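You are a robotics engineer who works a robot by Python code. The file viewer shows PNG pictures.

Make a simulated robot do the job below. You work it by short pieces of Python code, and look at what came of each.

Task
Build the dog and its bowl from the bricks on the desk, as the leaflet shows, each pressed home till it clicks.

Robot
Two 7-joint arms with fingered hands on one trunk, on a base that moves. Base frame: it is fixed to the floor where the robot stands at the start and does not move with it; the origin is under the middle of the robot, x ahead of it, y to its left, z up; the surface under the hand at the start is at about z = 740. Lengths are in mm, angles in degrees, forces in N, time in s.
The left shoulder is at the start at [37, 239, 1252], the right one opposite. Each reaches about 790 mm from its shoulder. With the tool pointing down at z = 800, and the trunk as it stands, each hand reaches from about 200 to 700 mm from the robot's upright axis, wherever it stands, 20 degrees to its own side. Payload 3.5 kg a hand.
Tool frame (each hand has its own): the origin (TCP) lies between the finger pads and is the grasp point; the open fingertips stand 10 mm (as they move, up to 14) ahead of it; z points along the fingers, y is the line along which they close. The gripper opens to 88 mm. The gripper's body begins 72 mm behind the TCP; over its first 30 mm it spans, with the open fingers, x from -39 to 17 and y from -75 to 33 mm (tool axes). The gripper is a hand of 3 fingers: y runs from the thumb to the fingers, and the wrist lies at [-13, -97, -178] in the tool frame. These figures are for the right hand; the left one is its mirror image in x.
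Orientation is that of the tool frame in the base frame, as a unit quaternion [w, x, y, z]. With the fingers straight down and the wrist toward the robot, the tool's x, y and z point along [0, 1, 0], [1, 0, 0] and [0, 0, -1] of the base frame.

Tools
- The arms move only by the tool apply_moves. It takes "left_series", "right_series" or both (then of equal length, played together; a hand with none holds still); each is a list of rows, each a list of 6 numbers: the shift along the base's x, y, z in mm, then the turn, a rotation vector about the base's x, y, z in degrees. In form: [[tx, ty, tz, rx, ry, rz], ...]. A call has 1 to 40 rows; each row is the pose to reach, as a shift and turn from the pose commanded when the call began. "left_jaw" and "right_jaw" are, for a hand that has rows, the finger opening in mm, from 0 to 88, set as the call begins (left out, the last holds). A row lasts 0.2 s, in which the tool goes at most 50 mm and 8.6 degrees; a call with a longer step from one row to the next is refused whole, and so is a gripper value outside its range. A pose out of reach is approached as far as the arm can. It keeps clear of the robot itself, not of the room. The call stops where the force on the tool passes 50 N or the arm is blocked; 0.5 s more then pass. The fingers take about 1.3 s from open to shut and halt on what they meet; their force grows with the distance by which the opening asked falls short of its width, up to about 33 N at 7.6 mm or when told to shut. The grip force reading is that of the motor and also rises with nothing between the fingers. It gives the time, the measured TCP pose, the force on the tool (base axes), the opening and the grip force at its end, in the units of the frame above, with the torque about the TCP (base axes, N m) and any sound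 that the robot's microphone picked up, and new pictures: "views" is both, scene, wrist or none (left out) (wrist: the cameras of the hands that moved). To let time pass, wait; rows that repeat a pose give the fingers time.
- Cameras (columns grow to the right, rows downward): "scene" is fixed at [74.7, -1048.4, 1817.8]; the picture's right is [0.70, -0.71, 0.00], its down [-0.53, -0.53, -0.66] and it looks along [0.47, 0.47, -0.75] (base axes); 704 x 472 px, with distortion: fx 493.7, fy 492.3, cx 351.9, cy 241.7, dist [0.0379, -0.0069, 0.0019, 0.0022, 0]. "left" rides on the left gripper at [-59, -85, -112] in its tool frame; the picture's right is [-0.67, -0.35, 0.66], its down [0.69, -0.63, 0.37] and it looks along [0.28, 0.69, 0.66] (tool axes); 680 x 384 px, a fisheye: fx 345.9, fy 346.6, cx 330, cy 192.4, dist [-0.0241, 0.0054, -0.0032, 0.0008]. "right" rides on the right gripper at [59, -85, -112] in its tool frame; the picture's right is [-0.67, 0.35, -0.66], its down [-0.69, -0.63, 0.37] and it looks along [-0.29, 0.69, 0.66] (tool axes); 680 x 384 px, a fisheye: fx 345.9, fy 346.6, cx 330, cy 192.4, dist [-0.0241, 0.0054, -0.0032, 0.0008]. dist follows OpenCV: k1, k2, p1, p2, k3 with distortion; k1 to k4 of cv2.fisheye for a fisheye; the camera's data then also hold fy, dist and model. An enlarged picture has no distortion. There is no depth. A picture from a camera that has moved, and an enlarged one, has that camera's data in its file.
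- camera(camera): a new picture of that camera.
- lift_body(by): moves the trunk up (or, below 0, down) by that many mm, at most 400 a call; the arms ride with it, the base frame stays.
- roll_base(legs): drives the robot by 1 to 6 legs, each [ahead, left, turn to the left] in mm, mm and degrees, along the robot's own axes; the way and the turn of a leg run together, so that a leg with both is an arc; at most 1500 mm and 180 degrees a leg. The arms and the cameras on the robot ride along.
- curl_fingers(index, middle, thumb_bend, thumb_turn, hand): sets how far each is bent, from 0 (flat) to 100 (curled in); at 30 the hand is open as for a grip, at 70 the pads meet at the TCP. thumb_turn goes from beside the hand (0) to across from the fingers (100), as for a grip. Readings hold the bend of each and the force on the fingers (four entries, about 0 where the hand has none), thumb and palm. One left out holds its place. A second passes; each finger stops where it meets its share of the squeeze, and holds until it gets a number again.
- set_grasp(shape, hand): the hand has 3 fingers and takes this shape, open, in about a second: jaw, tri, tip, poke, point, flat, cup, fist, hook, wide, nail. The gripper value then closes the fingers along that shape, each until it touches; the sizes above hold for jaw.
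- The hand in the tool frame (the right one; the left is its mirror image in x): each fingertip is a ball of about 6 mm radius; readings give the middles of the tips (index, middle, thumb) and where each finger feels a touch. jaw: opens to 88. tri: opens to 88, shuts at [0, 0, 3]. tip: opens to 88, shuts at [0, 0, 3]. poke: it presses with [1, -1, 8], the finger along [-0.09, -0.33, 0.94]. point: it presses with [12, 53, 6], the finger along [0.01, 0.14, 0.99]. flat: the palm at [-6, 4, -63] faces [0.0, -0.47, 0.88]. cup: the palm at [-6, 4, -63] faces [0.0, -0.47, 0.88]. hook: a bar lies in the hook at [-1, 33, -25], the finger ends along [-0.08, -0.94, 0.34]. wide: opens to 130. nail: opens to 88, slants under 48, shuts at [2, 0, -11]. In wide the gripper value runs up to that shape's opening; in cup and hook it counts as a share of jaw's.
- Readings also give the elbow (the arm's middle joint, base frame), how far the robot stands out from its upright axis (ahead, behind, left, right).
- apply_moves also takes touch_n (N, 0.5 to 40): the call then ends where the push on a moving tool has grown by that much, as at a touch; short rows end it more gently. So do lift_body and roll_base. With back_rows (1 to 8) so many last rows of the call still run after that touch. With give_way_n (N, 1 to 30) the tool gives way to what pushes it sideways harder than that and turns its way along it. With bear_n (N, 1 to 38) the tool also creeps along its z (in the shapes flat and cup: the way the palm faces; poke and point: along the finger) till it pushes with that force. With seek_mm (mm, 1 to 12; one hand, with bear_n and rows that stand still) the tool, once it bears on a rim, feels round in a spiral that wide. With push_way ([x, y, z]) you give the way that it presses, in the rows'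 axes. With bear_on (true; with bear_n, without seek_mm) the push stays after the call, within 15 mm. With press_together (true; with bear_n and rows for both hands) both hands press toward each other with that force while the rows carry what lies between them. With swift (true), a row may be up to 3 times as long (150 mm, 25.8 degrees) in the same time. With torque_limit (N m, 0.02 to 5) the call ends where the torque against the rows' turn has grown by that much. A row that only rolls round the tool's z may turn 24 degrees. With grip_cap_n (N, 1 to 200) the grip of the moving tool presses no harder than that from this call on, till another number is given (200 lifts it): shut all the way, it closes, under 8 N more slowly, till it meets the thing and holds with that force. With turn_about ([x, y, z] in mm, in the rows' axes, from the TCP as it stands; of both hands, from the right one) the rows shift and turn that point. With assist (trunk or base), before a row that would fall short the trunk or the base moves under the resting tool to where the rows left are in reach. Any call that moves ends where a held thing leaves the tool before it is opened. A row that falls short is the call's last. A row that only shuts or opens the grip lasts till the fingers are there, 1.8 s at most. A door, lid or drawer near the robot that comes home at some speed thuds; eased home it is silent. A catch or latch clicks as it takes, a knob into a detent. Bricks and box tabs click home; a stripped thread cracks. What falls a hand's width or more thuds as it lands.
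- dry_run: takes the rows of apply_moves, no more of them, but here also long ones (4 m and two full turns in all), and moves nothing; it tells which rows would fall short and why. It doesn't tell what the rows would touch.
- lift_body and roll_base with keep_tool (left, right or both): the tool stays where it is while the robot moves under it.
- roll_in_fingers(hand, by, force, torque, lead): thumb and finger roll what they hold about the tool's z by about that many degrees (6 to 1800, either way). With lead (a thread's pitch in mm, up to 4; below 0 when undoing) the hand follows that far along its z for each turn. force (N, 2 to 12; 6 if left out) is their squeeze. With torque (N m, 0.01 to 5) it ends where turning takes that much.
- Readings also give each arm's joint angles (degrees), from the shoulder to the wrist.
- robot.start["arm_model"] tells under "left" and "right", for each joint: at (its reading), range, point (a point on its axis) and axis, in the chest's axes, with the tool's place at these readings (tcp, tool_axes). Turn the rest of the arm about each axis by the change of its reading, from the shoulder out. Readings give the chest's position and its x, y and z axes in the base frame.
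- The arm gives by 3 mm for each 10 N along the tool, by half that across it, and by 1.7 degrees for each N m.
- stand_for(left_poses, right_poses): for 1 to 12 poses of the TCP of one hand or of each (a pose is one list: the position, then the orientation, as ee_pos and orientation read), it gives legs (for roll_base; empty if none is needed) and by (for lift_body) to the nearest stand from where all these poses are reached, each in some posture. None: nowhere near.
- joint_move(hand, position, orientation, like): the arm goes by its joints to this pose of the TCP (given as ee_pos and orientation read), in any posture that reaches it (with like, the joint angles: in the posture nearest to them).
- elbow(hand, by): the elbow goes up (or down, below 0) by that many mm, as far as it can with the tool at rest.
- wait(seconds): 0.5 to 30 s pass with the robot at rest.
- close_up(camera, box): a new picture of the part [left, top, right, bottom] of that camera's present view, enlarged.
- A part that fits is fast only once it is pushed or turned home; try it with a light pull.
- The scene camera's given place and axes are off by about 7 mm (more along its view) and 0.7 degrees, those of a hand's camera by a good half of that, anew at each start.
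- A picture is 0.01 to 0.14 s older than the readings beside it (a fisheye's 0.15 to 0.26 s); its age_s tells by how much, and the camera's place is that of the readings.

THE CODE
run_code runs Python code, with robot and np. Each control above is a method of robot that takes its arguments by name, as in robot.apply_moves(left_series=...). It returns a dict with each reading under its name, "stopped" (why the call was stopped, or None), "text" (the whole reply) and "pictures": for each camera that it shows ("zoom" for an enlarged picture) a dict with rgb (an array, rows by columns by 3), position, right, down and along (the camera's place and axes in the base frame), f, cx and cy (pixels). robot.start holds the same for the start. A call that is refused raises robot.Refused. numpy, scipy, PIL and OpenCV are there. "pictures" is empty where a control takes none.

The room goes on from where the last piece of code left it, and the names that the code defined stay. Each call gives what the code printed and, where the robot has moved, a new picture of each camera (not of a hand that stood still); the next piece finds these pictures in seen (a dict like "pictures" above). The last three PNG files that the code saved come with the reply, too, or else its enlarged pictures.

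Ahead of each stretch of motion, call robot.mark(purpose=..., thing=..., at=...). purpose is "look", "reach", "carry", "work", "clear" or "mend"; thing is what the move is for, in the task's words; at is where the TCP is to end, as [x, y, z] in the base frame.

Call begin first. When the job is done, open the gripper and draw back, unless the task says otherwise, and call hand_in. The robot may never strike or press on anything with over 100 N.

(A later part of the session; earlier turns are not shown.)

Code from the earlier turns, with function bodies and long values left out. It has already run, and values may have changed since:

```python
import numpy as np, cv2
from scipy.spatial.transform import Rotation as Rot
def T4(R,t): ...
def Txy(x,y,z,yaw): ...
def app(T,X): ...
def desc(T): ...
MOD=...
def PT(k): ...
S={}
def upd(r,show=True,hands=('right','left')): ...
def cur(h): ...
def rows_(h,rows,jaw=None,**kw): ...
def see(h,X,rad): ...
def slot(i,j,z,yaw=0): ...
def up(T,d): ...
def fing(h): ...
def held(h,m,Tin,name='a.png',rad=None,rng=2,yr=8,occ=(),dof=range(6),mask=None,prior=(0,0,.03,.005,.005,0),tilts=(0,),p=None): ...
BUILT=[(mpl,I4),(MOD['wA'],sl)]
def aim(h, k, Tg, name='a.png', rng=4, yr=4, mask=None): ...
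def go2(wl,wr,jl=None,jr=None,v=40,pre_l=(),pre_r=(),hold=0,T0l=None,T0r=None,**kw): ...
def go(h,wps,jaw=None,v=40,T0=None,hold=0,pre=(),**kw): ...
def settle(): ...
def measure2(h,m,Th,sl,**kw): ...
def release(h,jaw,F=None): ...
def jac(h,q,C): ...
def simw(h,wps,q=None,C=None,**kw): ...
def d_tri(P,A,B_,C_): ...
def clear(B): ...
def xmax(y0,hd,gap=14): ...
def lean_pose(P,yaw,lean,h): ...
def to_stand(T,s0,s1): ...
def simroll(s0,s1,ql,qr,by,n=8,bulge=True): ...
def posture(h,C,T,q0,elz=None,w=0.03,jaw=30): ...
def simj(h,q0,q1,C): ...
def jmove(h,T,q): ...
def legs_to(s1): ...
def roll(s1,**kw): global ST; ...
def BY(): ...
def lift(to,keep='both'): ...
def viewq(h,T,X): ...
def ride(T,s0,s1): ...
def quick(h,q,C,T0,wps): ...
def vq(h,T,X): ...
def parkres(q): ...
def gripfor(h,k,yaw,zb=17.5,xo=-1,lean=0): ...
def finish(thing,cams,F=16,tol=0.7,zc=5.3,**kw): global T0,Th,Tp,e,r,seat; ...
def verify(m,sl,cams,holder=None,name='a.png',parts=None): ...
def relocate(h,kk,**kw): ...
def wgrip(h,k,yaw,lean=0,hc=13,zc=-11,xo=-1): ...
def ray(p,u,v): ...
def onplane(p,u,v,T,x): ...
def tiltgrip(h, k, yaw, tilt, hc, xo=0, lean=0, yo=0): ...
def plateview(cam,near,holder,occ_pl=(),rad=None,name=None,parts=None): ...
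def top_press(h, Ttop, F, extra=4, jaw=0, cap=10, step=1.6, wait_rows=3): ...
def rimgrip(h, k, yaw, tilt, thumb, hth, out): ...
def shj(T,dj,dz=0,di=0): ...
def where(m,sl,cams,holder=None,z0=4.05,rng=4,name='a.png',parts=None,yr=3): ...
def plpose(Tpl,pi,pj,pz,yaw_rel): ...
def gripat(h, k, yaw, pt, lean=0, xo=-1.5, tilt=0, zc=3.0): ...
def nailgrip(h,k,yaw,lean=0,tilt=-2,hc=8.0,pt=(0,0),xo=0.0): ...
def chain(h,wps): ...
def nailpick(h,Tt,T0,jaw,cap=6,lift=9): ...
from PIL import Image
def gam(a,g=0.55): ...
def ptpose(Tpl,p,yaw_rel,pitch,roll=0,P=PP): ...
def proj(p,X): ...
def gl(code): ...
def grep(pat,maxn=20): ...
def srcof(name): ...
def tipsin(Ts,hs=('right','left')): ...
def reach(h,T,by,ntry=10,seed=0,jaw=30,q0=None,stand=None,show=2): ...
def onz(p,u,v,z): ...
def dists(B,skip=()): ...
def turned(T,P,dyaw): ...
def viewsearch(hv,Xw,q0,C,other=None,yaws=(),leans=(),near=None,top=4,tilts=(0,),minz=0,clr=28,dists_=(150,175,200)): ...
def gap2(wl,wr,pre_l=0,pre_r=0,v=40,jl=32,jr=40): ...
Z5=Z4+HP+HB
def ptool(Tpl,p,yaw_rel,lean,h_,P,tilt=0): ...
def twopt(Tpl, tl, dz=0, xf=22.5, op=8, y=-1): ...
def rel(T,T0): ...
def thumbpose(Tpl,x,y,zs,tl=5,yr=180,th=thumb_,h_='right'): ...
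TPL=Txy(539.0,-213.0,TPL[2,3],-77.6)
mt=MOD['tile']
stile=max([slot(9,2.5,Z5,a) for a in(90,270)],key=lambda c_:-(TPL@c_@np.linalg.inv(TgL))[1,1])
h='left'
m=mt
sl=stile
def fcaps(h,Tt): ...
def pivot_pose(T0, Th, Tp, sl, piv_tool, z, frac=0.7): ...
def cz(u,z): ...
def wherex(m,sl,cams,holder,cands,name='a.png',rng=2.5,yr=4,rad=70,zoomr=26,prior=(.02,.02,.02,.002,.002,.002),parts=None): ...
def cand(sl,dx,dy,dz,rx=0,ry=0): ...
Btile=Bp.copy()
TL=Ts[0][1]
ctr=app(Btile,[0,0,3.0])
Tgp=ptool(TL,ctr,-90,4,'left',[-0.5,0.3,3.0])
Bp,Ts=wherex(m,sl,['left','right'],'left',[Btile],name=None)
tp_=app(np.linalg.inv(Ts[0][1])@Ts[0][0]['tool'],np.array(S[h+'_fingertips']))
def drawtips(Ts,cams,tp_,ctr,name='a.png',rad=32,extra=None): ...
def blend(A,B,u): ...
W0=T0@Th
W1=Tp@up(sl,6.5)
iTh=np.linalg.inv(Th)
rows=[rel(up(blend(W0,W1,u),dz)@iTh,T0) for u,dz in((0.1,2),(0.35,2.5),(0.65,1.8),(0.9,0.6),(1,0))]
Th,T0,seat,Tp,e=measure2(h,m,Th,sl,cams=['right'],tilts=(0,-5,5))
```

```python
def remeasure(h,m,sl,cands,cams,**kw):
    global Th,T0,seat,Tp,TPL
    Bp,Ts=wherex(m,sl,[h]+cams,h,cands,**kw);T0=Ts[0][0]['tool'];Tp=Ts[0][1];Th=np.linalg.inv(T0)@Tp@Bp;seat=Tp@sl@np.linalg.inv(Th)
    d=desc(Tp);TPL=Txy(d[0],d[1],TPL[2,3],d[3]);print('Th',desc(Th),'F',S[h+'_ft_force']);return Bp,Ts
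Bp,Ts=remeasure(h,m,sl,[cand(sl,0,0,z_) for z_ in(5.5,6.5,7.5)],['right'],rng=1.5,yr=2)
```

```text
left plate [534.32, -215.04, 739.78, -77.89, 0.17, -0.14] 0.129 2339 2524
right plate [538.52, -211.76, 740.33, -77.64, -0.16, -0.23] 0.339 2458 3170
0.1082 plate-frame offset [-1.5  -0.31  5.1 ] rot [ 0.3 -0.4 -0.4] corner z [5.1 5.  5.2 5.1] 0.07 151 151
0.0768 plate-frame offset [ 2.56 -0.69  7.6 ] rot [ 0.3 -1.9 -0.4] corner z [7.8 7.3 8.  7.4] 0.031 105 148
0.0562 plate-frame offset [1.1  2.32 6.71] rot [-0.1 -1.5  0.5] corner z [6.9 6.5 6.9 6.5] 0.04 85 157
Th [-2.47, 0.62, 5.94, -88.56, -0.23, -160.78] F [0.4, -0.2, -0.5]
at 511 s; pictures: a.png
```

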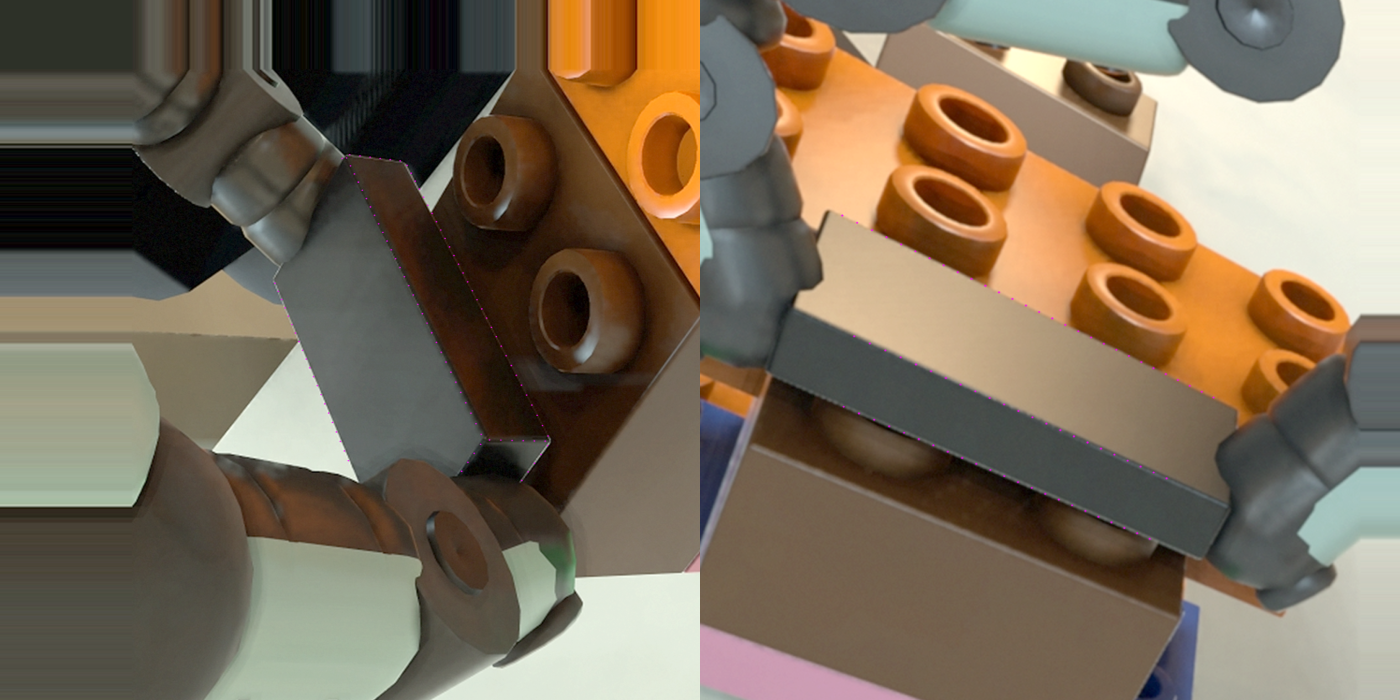

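```python
src=srcof('wherex').replace("vs.append(inplate(q2,Tq))","""Tl,inf=fit(q2,HEAD(),Tq,dof=range(6),ws=(.8,.6,.5,.4,.3),occ=[(m,Tq@cands[0])],prior=(.05,.05,.05,1,1,1))
        dl=app(np.linalg.inv(Tq)@Tl,sl[:3,3])-sl[:3,3];print('  local',cam,dl.round(2),inf['med'],inf['used'],inf['n'])
        if inf['used']>60 and np.linalg.norm(dl)<2.5: Tq=Tl;Ts[-1]=(q,Tq)
        vs.append(inplate(q2,Tq))""").replace("zoomr=26","zoomr=34")
exec(src)
def HEAD(): return [b for b in BUILT if b[1][2,3]>68]
print(len(HEAD()));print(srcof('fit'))
Bp,Ts=remeasure(h,m,sl,[Bp],['right'],rng=1,yr=2)
```

```text
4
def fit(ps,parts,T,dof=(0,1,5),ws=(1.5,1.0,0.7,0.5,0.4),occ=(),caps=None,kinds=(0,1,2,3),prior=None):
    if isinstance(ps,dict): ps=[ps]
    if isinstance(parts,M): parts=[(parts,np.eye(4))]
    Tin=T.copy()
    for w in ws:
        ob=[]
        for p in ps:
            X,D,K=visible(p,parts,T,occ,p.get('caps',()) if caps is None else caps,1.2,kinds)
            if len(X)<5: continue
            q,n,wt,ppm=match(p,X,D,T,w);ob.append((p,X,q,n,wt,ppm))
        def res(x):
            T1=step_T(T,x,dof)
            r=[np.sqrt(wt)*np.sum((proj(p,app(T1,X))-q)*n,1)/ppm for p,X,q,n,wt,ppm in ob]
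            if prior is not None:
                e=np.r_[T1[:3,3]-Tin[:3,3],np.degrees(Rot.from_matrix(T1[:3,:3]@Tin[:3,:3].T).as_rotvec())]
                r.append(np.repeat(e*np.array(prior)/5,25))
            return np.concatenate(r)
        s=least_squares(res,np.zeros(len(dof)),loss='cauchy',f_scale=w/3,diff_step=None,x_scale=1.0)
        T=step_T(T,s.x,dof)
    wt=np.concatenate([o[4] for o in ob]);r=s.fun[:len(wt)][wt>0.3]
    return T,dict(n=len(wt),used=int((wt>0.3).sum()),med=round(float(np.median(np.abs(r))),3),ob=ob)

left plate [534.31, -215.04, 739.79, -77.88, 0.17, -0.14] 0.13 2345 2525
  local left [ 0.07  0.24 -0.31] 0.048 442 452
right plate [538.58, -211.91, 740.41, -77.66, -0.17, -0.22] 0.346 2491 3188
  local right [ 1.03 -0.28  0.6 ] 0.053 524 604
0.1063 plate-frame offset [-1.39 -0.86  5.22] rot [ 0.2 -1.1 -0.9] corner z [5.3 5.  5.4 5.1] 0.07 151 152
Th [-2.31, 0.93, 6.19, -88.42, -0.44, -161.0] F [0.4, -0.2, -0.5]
at 511 s; pictures: a.png
```

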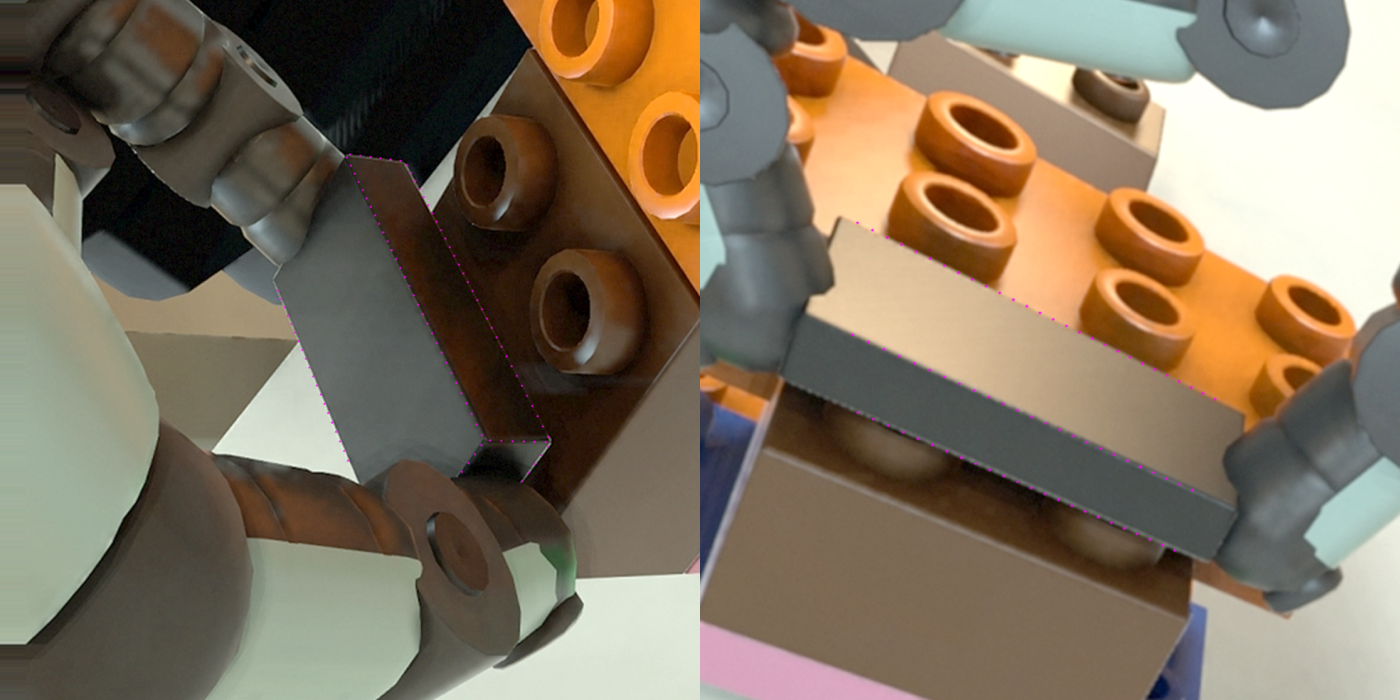

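```python
seat=shj(seat,-0.25);c_=np.array(rel(seat,T0));c_[3:]*=0.6;print(c_.round(2))
robot.mark(purpose='work',thing='seat the black tile on its studs',at=[float(v) for v in seat[:3,3]])
r=rows_(h,[cz(0.7,0.2),cz(1,0.1),cz(1,-0.8),cz(1,-1.8),cz(1,-2.6),cz(1,-3.3)]);settle();fing(h)
Bp,Ts=remeasure(h,m,sl,[cand(sl,0,0,3.0),cand(sl,0,0,4.05)],['right'],rng=1.5,yr=2)
```

```text
[ 0.92 -1.28 -5.25  0.63  0.27  0.52]
t 512.6 stopped None
  left [548.9, -269.6, 862.5] [-166.3   -0.5   19. ] F [-0.6, -1.2, 2.8] T [0.0, 0.03, 0.01] w 27.5 g 10.1 elb [474.5, 34.7, 976.0]
  > left_touch : [[0.1, 15.2, 2.9], None, [-0.5, -16.7, 2.4]]
  > left joints allow a turn about the tool's z of : [150.0, -160.0]
  tips [[-0.2, 17.7, 3.8], [7.1, -2.2, -49.0], [-0.6, -19.7, 1.7]] touch [[0.9, 15.1, 2.3], None, [0.1, -15.5, 1.8]] ff [9.8, 0.0, 0.0, 0.0, 9.0, 0.1] bend [58.0, 100.0, 58.0, 100.0]
left plate [533.77, -214.14, 739.79, -77.93, 0.22, -0.14] 0.125 2341 2525
  local left [-0.01  0.36 -0.24] 0.047 436 447
right plate [538.58, -211.81, 740.46, -77.75, -0.06, 0.41] 0.304 2293 3070
  local right [1.15 0.59 0.7 ] 0.069 514 598
0.101 plate-frame offset [ 0.19 -0.24  3.05] rot [-0.   0.1 -0.4] corner z [3.  3.1 3.  3.1] 0.07 146 149
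0.1007 plate-frame offset [ 0.18 -0.24  3.05] rot [-0.1  0.2 -0.4] corner z [3.1 3.1 3.  3. ] 0.073 146 149
Th [-1.6, 0.89, 5.42, -88.26, -0.4, -160.18] F [-0.6, -0.5, 2.2]
at 513 s; pictures: scene, left, a.png
```

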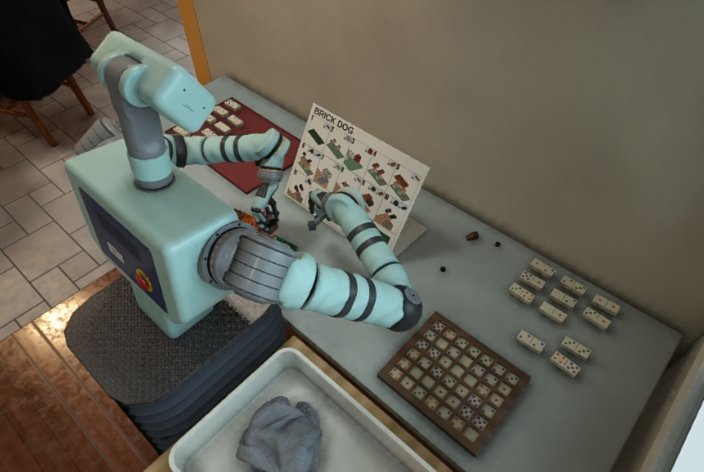

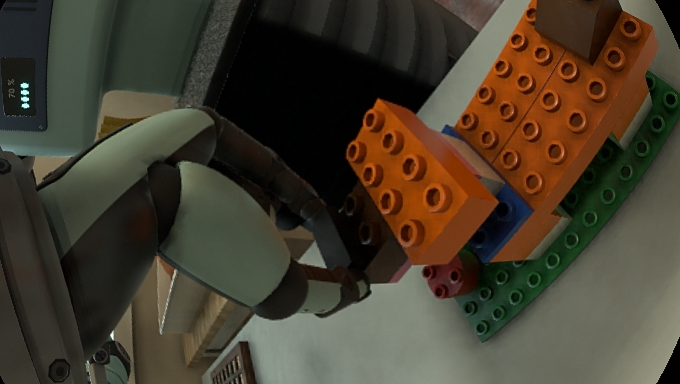

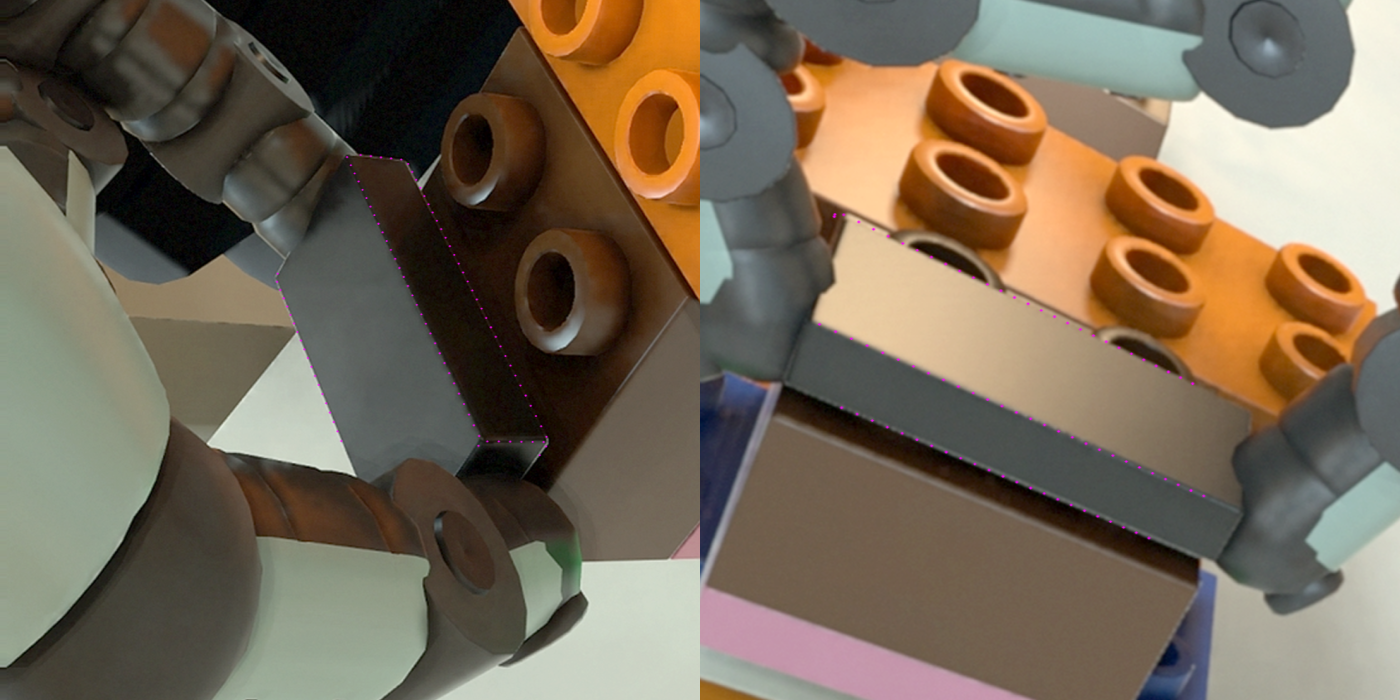

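```python
y0=desc(TPL)[3];Pe=app(TPL,[24,0,Z5+14.3]);SKIP=['e1','e2','ear2','ear1']
for by_ in(-190,-220):
    print('== by',by_)
    print(' eye place');qe=reach('right',lean_pose(Pe,y0+140,8,'right'),by_,show=1,q0=[70,25,-60,115,100,-90,40])
    print(' e1 pick');reach('right',lean_pose((839,-639,753),20,8,'right'),by_,show=1,q0=[40,70,-40,100,80,-70,60])
    for yw in(-45,-60):
        print(' e2 pick',yw);reach('right',lean_pose((1024,-692,753),yw,8,'right'),by_,show=1,jaw=22,q0=[70,60,-60,50,80,-70,60])
    print(' ear2 pick');reach('right',lean_pose((992,-624,756),57,0,'right'),by_,show=1,q0=[70,60,-60,50,80,-70,0])
    print(' ear2 place');reach('right',lean_pose(app(TPL,[12,-24,Z5+17]),y0+270,0,'right'),by_,show=1,q0=[90,20,-50,90,130,-100,-30])
    print(' ear1 pick L');reach('left',lean_pose((464,-22,756),-26.6,0,'left'),by_,show=1)
    print(' ear1 place L');reach('left',lean_pose(app(TPL,[12,24,Z5+17]),y0-90,0,'left'),by_,show=1)
```

```text
== by -190
 eye place
   q [  84.   24.  -62.  133.   84. -102.   94.] elb [ 661. -578.  955.] wr [ 527. -340. 1043.] chest 47 {}
 e1 pick
   q [ 42.  71. -32.  98.  87. -57.  31.] elb [ 506. -838.  955.] wr [ 761. -707.  927.] chest 312 {}
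 e2 pick -45
   q [ 78.  43. -52.  39.  60. -70.  90.] elb [ 647. -683.  969.] wr [ 929. -650.  927.] chest 262 {}
 e2 pick -60
   q [ 85.  37. -63.  27.  66. -74. 105.] elb [ 662. -644.  983.] wr [ 943. -627.  927.] chest 249 {'wall': (29, 'camera')}
 ear2 pick
   none
 ear2 place
   q [  97.    7.  -64.   93.  157. -120.  -39.] elb [ 653. -475.  998.] wr [ 604. -197. 1050.] chest 97 {}
 ear1 pick L
   none
 ear1 place L
   q [  87.   57.  -64.  124.  160. -109.  -49.] elb [ 591.   68. 1035.] wr [ 657. -211. 1050.] chest 145 {}
== by -220
 eye place
   q [  94.   24.  -59.  135.   91. -104.  101.] elb [ 687. -563.  959.] wr [ 527. -340. 1043.] chest 22 {}
 e1 pick
   q [ 43.  77. -28. 104.  90. -59.  35.] elb [ 511. -849.  942.] wr [ 761. -707.  927.] chest 312 {}
 e2 pick -45
   q [ 83.  53. -60.  53.  69. -76.  98.] elb [ 652. -719.  958.] wr [ 929. -650.  927.] chest 274 {}
 e2 pick -60
   q [ 86.  48. -61.  46.  69. -86. 114.] elb [ 665. -691.  959.] wr [ 943. -627.  927.] chest 264 {'wall': (29, 'camera')}
 ear2 pick
   q [ 86.  48. -53.  30. 131. -78. -41.] elb [ 665. -694.  962.] wr [ 950. -712.  934.] chest 264 {}
 ear2 place
   q [ 103.    8.  -61.   95.  161. -120.  -35.] elb [ 671. -469.  984.] wr [ 604. -197. 1050.] chest 73 {}
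 ear1 pick L
   none
 ear1 place L
   none
at 513 s; pictures: none, as the robot has not moved
```

```python
for by_ in(-80,-195):
    for yw,ln in((140,0),(220,0),(220,-10),(220,8)):
        print(by_,'eye place',round(y0+yw),ln,end='');reach('right',lean_pose(Pe,y0+yw,ln,'right'),by_,show=1,ntry=4,q0=[65,20,-60,105,110,-90,0])
TRr=Ts[1][1].copy()
def twopt2(Tpl,tl,dz=0): return ptool(Tpl,[9.5,0,Z5+10.8+dz],180,0,'right',[-2,21,3],tilt=tl)
T2=twopt2(TRr,8.5);print('thumb ball',app(np.linalg.inv(TRr)@T2,[0,-21,2.5]).round(1)-[0,0,Z5])
TgE1,TtE1=gripat('left','ear1',-26.6,[-3,0,14.5],lean=-8,xo=0)
Tc=cur('left');wl=[up(Tc,14),shj(Tc,0,36,-12),turned(Tc,(530,-120,890),60),up(TtE1,70),up(TtE1,36)];wr=[turned(cur('right'),(600,-310,895),15),up(T2,14)]
simw('left',wl,jaw=36);simw('right',wr+[T2],jaw=30);gap2(wl,wr,pre_r=6,jl=40,jr=30);chain('left',wl+[TtE1]);chain('right',wr+[T2])
```

```text
-80 eye place 62 0   q [ 54.  18. -68. 121.  58. -96.  69.] elb [ 551. -602.  972.] wr [ 505. -328. 1047.] chest 90 {}
-80 eye place 142 0   q [ 62.  14. -61.  94. 116. -96. -27.] elb [ 577. -566. 1007.] wr [ 623. -286. 1047.] chest 183 {}
-80 eye place 142 -10   q [ 57.  16. -59. 103. 106. -91. -31.] elb [ 564. -589.  988.] wr [ 604. -310. 1046.] chest 174 {}
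-80 eye place 142 8   q [  65.   10.  -62.   87.  123. -103.  -23.] elb [ 580. -546. 1015.] wr [ 638. -266. 1043.] chest 188 {}
-195 eye place 62 0   q [  88.   20.  -63.  134.   86. -113.  100.] elb [ 666. -550.  961.] wr [ 505. -328. 1047.] chest 32 {}
-195 eye place 142 0   q [  84.   18.  -54.  110.  127. -100.   -4.] elb [ 659. -551.  942.] wr [ 623. -286. 1047.] chest 127 {}
-195 eye place 142 -10   q [ 81.  20. -53. 118. 118. -95.  -8.] elb [ 656. -568.  931.] wr [ 604. -310. 1046.] chest 118 {}
-195 eye place 142 8   q [  87.   17.  -56.  104.  135. -103.   -3.] elb [ 662. -538.  953.] wr [ 638. -266. 1043.] chest 135 {}
thumb ball [50.9 -2.  17.7]
left ikerr 19.5 elbow [ 83.   0. 957.] wrist [370.   7. 970.] q [-36.  26.  10. 140.  60. -72. -10.] {'build': (3, 'finger')}
right ikerr 0.1 elbow [ 601. -593. 1053.] wrist [ 570. -308. 1063.] q [ 71.  22. -73. 109.  89. -78.  22.] {'build': (1, 'finger')}
gaps [64, 81, 98, 114, 130, 139, 139, 126, 113, 98, 82, 66, 54, 58, 68, 77, 87, 99, 112, 123, 136, 148, 143, 146]
left hand would fall short: row 4 (row 4: joint 4 at its end (1 is at the shoulder); short by 43.0 mm and 27.0 degrees; another posture of the arm reaches the last pose; with assist the robot looks for a place from which the rows are in reach)
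every row is in reach
at 513 s; pictures: scene
```

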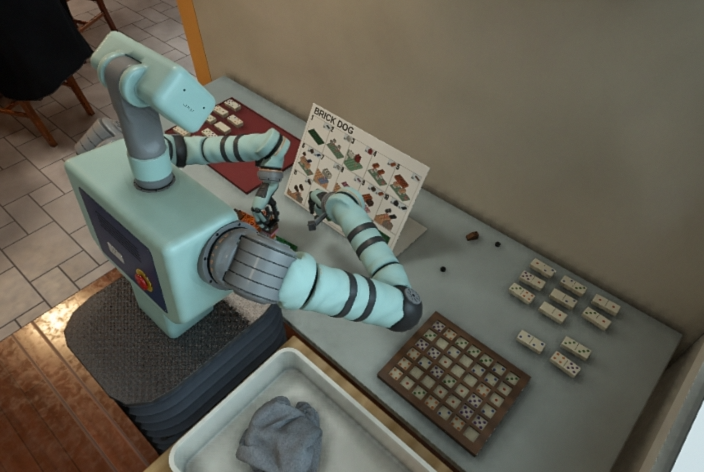

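```python
for ln in(0,8,15):
    TgE1,TtE1=gripat('left','ear1',-26.6,[-3,0,14.5],lean=ln,xo=0)
    wl=[up(Tc,14),shj(Tc,0,36,-12),turned(Tc,(560,-110,880),60),T4(TtE1[:3,:3],TtE1[:3,3]+[35,-5,45]),up(TtE1,28)]
    print('lean',ln);simw('left',wl+[TtE1],jaw=30);chain('left',wl+[TtE1])
    for j_ in(1,4):
        s_=TPL@slot(6.5,j_,Z5,0)@np.linalg.inv(TgE1)
        for by_ in(-80,-130):print(' place',j_,by_,end='');reach('left',s_,by_,show=1,ntry=3,q0=[60,35,-60,105,140,-125,-45])
```

```text
lean 0
left ikerr 0.2 elbow [ 95.  20. 958.] wrist [382.  30. 934.] q [-33.  30.   8. 131.  68. -67. -12.] {'build': (1, 'finger')}
every row is in reach
 place 1 -80   q [  53.   41.  -58.  117.  141. -122.  -45.] elb [ 508.   45. 1022.] wr [ 610. -223. 1050.] chest 151 {}
 place 1 -130   q [  74.   51.  -68.  126.  145. -104.  -51.] elb [ 559.   60. 1055.] wr [ 610. -223. 1050.] chest 134 {}
 place 4 -80   q [  65.   45.  -68.  108.  143. -112.  -61.] elb [ 536.   47. 1077.] wr [ 657. -212. 1050.] chest 198 {}
 place 4 -130   q [  75.   51.  -68.  116.  150. -109.  -57.] elb [ 562.   58. 1062.] wr [ 657. -212. 1050.] chest 180 {}
lean 8
left ikerr 0.2 elbow [108.  48. 968.] wrist [393.  52. 931.] q [-32.  35.   8. 127.  79. -67. -11.] {'build': (1, 'finger')}
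every row is in reach
 place 1 -80   q [  59.   39.  -64.  114.  145. -124.  -39.] elb [ 530.   27. 1038.] wr [ 615. -247. 1047.] chest 153 {}
 place 1 -130   q [  81.   48.  -76.  122.  148. -104.  -47.] elb [ 579.   36. 1075.] wr [ 615. -247. 1047.] chest 136 {}
 place 4 -80   q [  72.   43.  -76.  105.  146. -113.  -56.] elb [ 556.   26. 1096.] wr [ 662. -237. 1047.] chest 200 {}
 place 4 -130   q [  82.   48.  -76.  113.  153. -110.  -52.] elb [ 580.   36. 1083.] wr [ 662. -237. 1047.] chest 183 {}
lean 15
left ikerr 0.1 elbow [120.  68. 976.] wrist [402.  71. 925.] q [-30.  40.   8. 123.  89. -67. -11.] {'build': (1, 'finger')}
every row is in reach
 place 1 -80   q [  76.   40.  -83.  111.  145. -107.  -48.] elb [ 568.    7. 1106.] wr [ 620. -268. 1041.] chest 155 {}
 place 1 -130   q [  86.   44.  -82.  119.  152. -105.  -44.] elb [ 593.   13. 1092.] wr [ 620. -268. 1041.] chest 138 {}
 place 4 -80   q [  77.   39.  -82.  101.  150. -113.  -53.] elb [ 571.    4. 1112.] wr [ 667. -258. 1041.] chest 202 {}
 place 4 -130   q [  88.   45.  -82.  110.  156. -111.  -49.] elb [ 594.   14. 1100.] wr [ 667. -258. 1041.] chest 185 {}
at 513 s; pictures: scene
```

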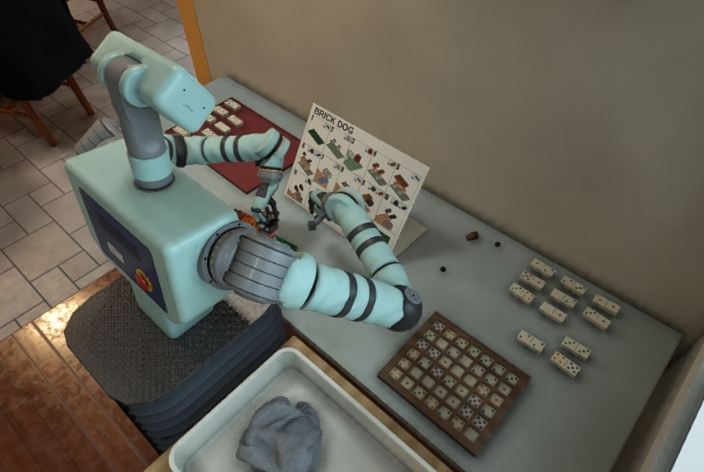

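```python
TgE1,TtE1=gripat('left','ear1',-26.6,[-2.5,0,14.5],lean=0,xo=0,tilt=-2)
robot.mark(purpose='clear',thing='black 1x2 tile (nose)',at=[545.,-255.,900.])
r=release('left',39);Tc=cur('left')
wl=[up(Tc,12),shj(Tc,0,34,-12),turned(Tc,(560,-110,880),60),T4(TtE1[:3,:3],TtE1[:3,3]+[35,-5,45]),up(TtE1,28)];wr=[turned(cur('right'),(600,-310,895),15),up(T2,13)]
robot.mark(purpose='reach',thing='nose tile, to press it home; brown slope (ear)',at=[float(v) for v in T2[:3,3]])
r=go2(wl,wr,pre_r=[[0,0,0]]*7,jr=30);settle();fing('right')
h='right'
Bp,Ts=wherex(mt,stile,['right'],'right',[cand(stile,0,0,3.0)],rng=1,yr=2)
print('tips in plate',(app(np.linalg.inv(Ts[0][1])@Ts[0][0]['tool'],np.array(S['right_fingertips']))-[0,0,Z5]).round(1).tolist())
```

```text
t 514.1 stopped None
  left [550.0, -269.2, 864.3] [-166.3   -0.4   18.9] F [0.3, -1.2, 0.1] T [0.0, 0.0, -0.02] w 36.3 g 0.1 elb [476.0, 31.3, 976.4]
  > left joints allow a turn about the tool's z of : [150.0, -150.0]
t 520.0 stopped None
  left [461.4, -24.9, 785.8] [-26.4  -1.9  -0.2] F [0.4, -0.4, 0.5] T [-0.01, -0.03, 0.01] w 38.9 g 0.0 elb [86.6, 24.7, 967.8]
  right [543.3, -241.5, 886.2] [1.02e+02 8.30e+00 1.00e-01] F [0.1, 0.0, -0.1] T [0.02, 0.01, 0.0] w 27.7 g 0.0 elb [605.6, -593.3, 1066.8]
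  > left joints allow a turn about the tool's z of : [260.0, -40.0]
  > right joints allow a turn about the tool's z of : [90.0, -110.0]
  tips [[4.7, 21.5, 3.9], [-9.3, 21.2, 3.3], [0.2, -21.7, 3.1]] touch [None, None, [4.5, -13.7, 9.7]] ff [0.1, 0.0, 0.0, 0.0, 0.1, 0.0] bend [56.0, 56.0, 58.0, 100.0]
right plate [539.54, -212.83, 740.62, -77.51, 0.23, -0.05] 0.15 4256 4853
  local right [0.17 0.03 0.06] 0.047 565 604
0.0593 plate-frame offset [-0.01 -0.1   3.24] rot [-0.1 -0.  -0.1] corner z [3.3 3.3 3.2 3.2] 0.033 113 114
tips in plate [[8.5, -5.5, 24.2], [8.9, 8.5, 24.8], [51.1, -1.4, 31.7]]
at 521 s; pictures: scene, right, left, a.png
```

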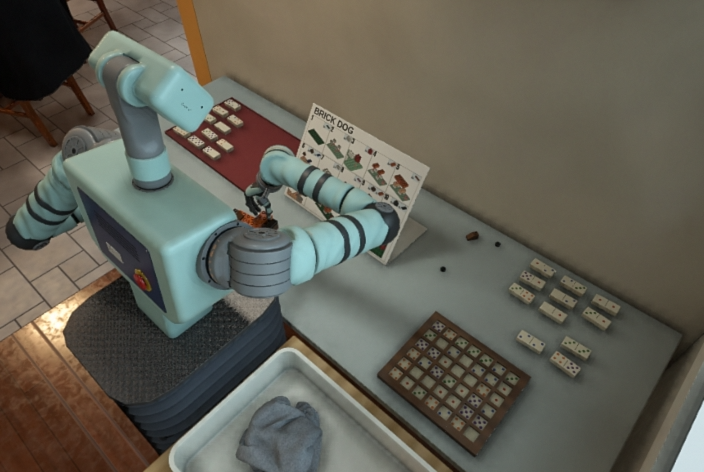

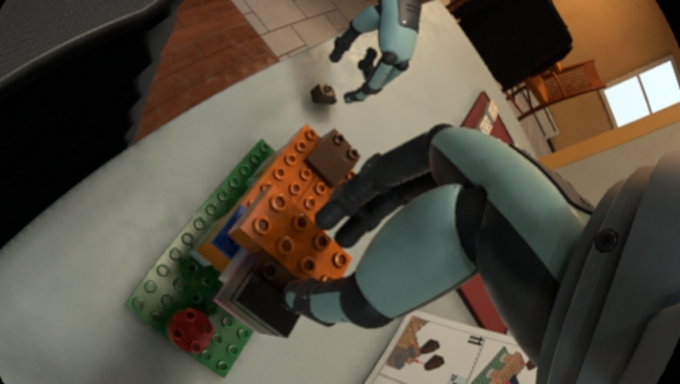

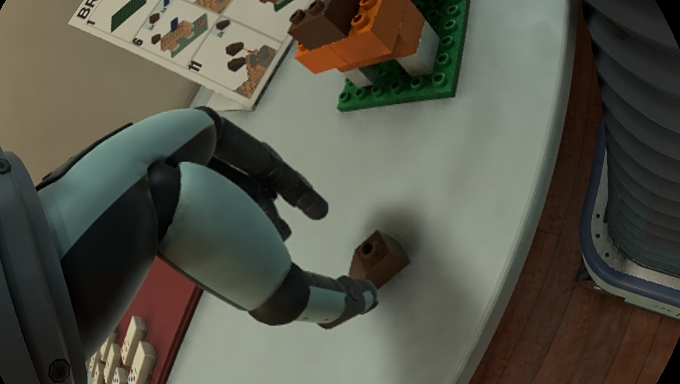

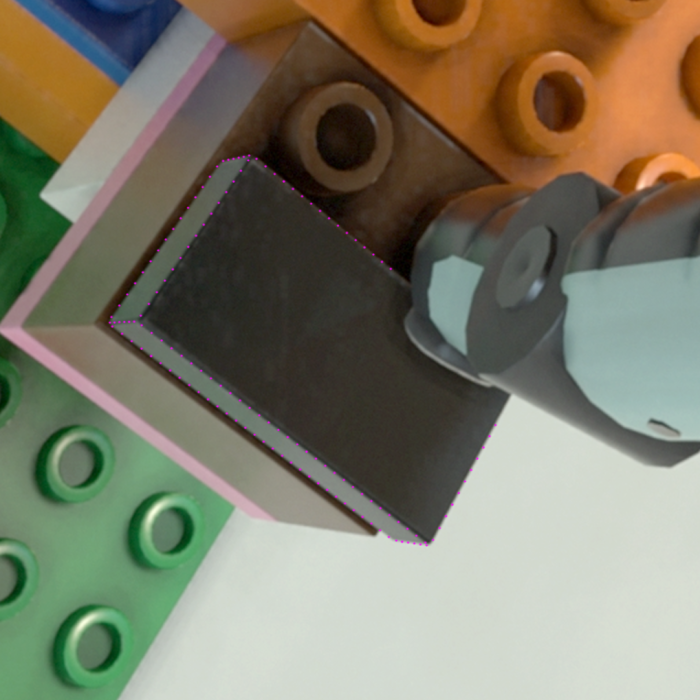

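```python
TRr=Ts[0][1];T0=Ts[0][0]['tool']
def twopt2(Tpl,tl,dz=0): return ptool(Tpl,[11.2,1.0,Z5+10.3+dz],180,0,'right',[-2,21.4,3.4],tilt=tl)
seq=[(8.5,9),(8.5,5),(8.5,2.5),(8.5,0.5)]+[(8.5-6.5*min(1,i/7),0.3-1.3*i) for i in range(1,9)]
robot.mark(purpose='work',thing='press home: black 1x2 tile (nose)',at=[float(v) for v in twopt2(TRr,2)[:3,3]])
r=rows_(h,[rel(twopt2(TRr,tl,dz),T0) for tl,dz in seq],touch_n=27);print(r.get('heard'));fing(h)
Bp,Ts=wherex(mt,stile,['right'],'right',[cand(stile,0,0,0),cand(stile,0,0,2)],rng=1,yr=2)
```

```text
t 523.8 stopped stopped in row 12 (right hand): the force on the tool changed by as much as was asked; the commanded pose now lies on the row's line, as far along as the tool got
  right [543.4, -244.8, 870.4] [102.2   1.7  -0. ] F [1.0, 1.1, 4.6] T [-0.03, 0.01, 0.02] w 29.2 g 0.1 elb [588.8, -620.6, 1036.4]
  > right_touch : [[9.6, 25.2, 11.0], None, [3.1, -24.7, 9.7]]
  > right joints allow a turn about the tool's z of : [90.0, -250.0]
  > heard : click
  > stopped in row 12 (right hand) : the force on the tool changed by as much as was asked; the commanded pose now lies on the row's line, as far along as the tool got
click
  tips [[4.7, 23.4, 3.9], [-9.3, 20.9, 3.7], [-0.5, -20.9, 2.1]] touch [[9.6, 25.2, 11.0], None, [3.1, -24.7, 9.7]] ff [2.5, 0.0, 0.0, 0.1, 2.5, 0.0] bend [53.0, 56.0, 56.0, 100.0]
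right plate [538.88, -211.54, 740.4, -77.64, -0.01, 0.12] 0.152 4140 4825
  local right [0.19 0.02 0.31] 0.049 564 624
0.0589 plate-frame offset [-0.24  0.06 -0.09] rot [ 0.5  1.6 -0.1] corner z [-0.4  0.  -0.2  0.3] 0.023 66 66
0.057 plate-frame offset [ 0.53 -0.62  0.98] rot [-1.2 -0.4  0.4] corner z [1.3 1.3 0.7 0.6] 0.038 104 105
at 524 s; pictures: scene, right, a.png
```

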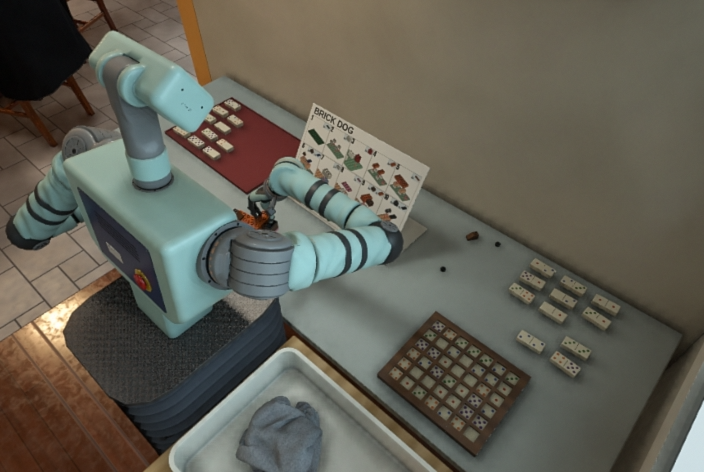

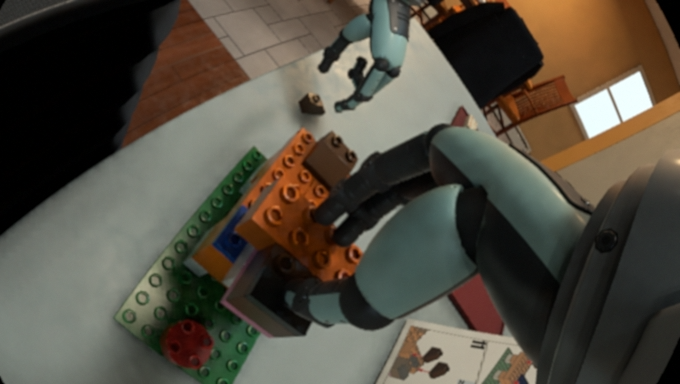

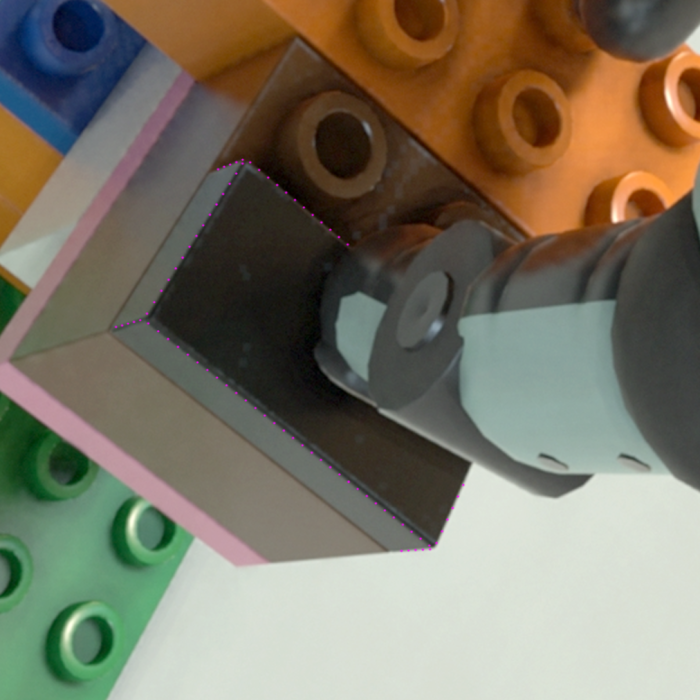

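```python
BUILT.append((mt,stile));d=desc(Ts[0][1]);TPL=Txy(d[0],d[1]-1,TPL[2,3],d[3])
me_=MOD['e1'];mear=MOD['ear1']
def eyegrip(k,yaw,lean=0,hc=11.8):
    T=lean_pose((0,0,0),yaw,lean,'right');T[:3,:3]=T[:3,:3]@Rot.from_rotvec([np.radians(-2),0,0]).as_matrix();W=PT(k)
    T[:3,3]=app(W,[0,0,hc])-T[:3,:3]@np.array([0,-0.7,2.8]);return np.linalg.inv(T)@W,T
TgR,TtR=eyegrip('e1',28)
T0l,Ttl=aim('left','ear1',TgE1)
Tc=cur('right');wr=[up(Tc,18),turned(Tc,(610,-470,900),-35),T4(TtR[:3,:3],(770,-630,840)),up(TtR,34)]
simw('right',wr+[TtR],jaw=30);ok=chain('right',wr+[TtR])
if ok:
    robot.mark(purpose='reach',thing='black round 1x1 (eye); brown slope (ear)',at=[float(v) for v in TtR[:3,3]])
    Tm=T0l.copy();Tm[:2,3]=Ttl[:2,3];Tm[2,3]-=8
    r=go2([Tm,up(Ttl,8),Ttl],wr,jl=28,T0l=T0l,v=42)
    r=rows_('left',[[0,0,0]],jaw=0,grip_cap_n=12);fing('left')
    upd(robot.set_grasp(shape='tip',hand='right'),False)
    ThL,_=held('left',mear,TgE1,name='b.png');print('touch in ear frame',app(np.linalg.inv(ThL),np.array([S['left_touch'][0],S['left_touch'][2]])).round(1).tolist())
    T0,Tt=aim('right','e1',TgR,name='c.png')
```

```text
ear1 [465.34, -23.41, 738.0, 63.35, 0.0, 0.0] d [ 1.58 -1.11 -0.72] 0.082 185 185
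right ikerr 0.1 elbow [ 503. -784. 1036.] wrist [ 755. -698.  928.] q [ 45.  55. -54.  71.  83. -36.   3.] {'build': (4, 'finger')}
every row is in reach
t 527.9 stopped None
  left [466.5, -23.7, 756.4] [-26.4  -1.9  -0.2] F [-0.4, 0.0, -0.3] T [0.02, 0.02, -0.02] w 29.5 g 0.1 elb [90.2, 18.0, 953.3]
  right [840.3, -639.1, 787.3] [28.3 -1.3 -0.2] F [1.0, -1.0, -0.3] T [0.04, -0.05, 0.0] w 29.2 g 0.0 elb [504.1, -801.1, 1056.5]
  > left joints allow a turn about the tool's z of : [270.0, -40.0]
  > right joints allow a turn about the tool's z of : [0.0, -60.0]
t 529.2 stopped None
  left [466.5, -23.8, 756.4] [-26.4  -1.9  -0.2] F [-0.5, -0.3, -1.2] T [-0.02, -0.04, 0.0] w 13.2 g 12.2 elb [90.2, 18.0, 953.3]
  > left_mean force : [0.13, -0.15, 0.24]
  > left_touch : [[-0.1, 6.4, 3.5], None, [-0.5, -8.2, 2.0]]
  > right_mean force : [-0.09, -0.13, -0.01]
  > left joints allow a turn about the tool's z of : [270.0, -40.0]
  tips [[-0.4, 9.6, 3.3], [8.3, -3.8, -40.8], [-0.3, -13.5, 2.1]] touch [[-0.1, 6.4, 3.5], None, [-0.5, -8.2, 2.0]] ff [7.6, 0.1, 0.1, 0.0, 7.5, 0.0] bend [66.0, 94.0, 64.0, 100.0]
held: world [466.0, -23.1, 739.4, 60.76, 0.25, 1.48] tool [1.03, -0.27, 16.64, 2.96, -0.22, -176.62] 0.047 138 145 0.0518
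touch in ear frame [[-2.1, -6.8, 14.1], [-1.2, 8.5, 15.1]]
e1 [838.26, -639.0, 738.31, 21.48, 0.0, 0.0] d [-1.14 -0.25 -0.41] 0.073 118 123
at 532 s; pictures: scene, right, left, a.png, b.png, c.png
```

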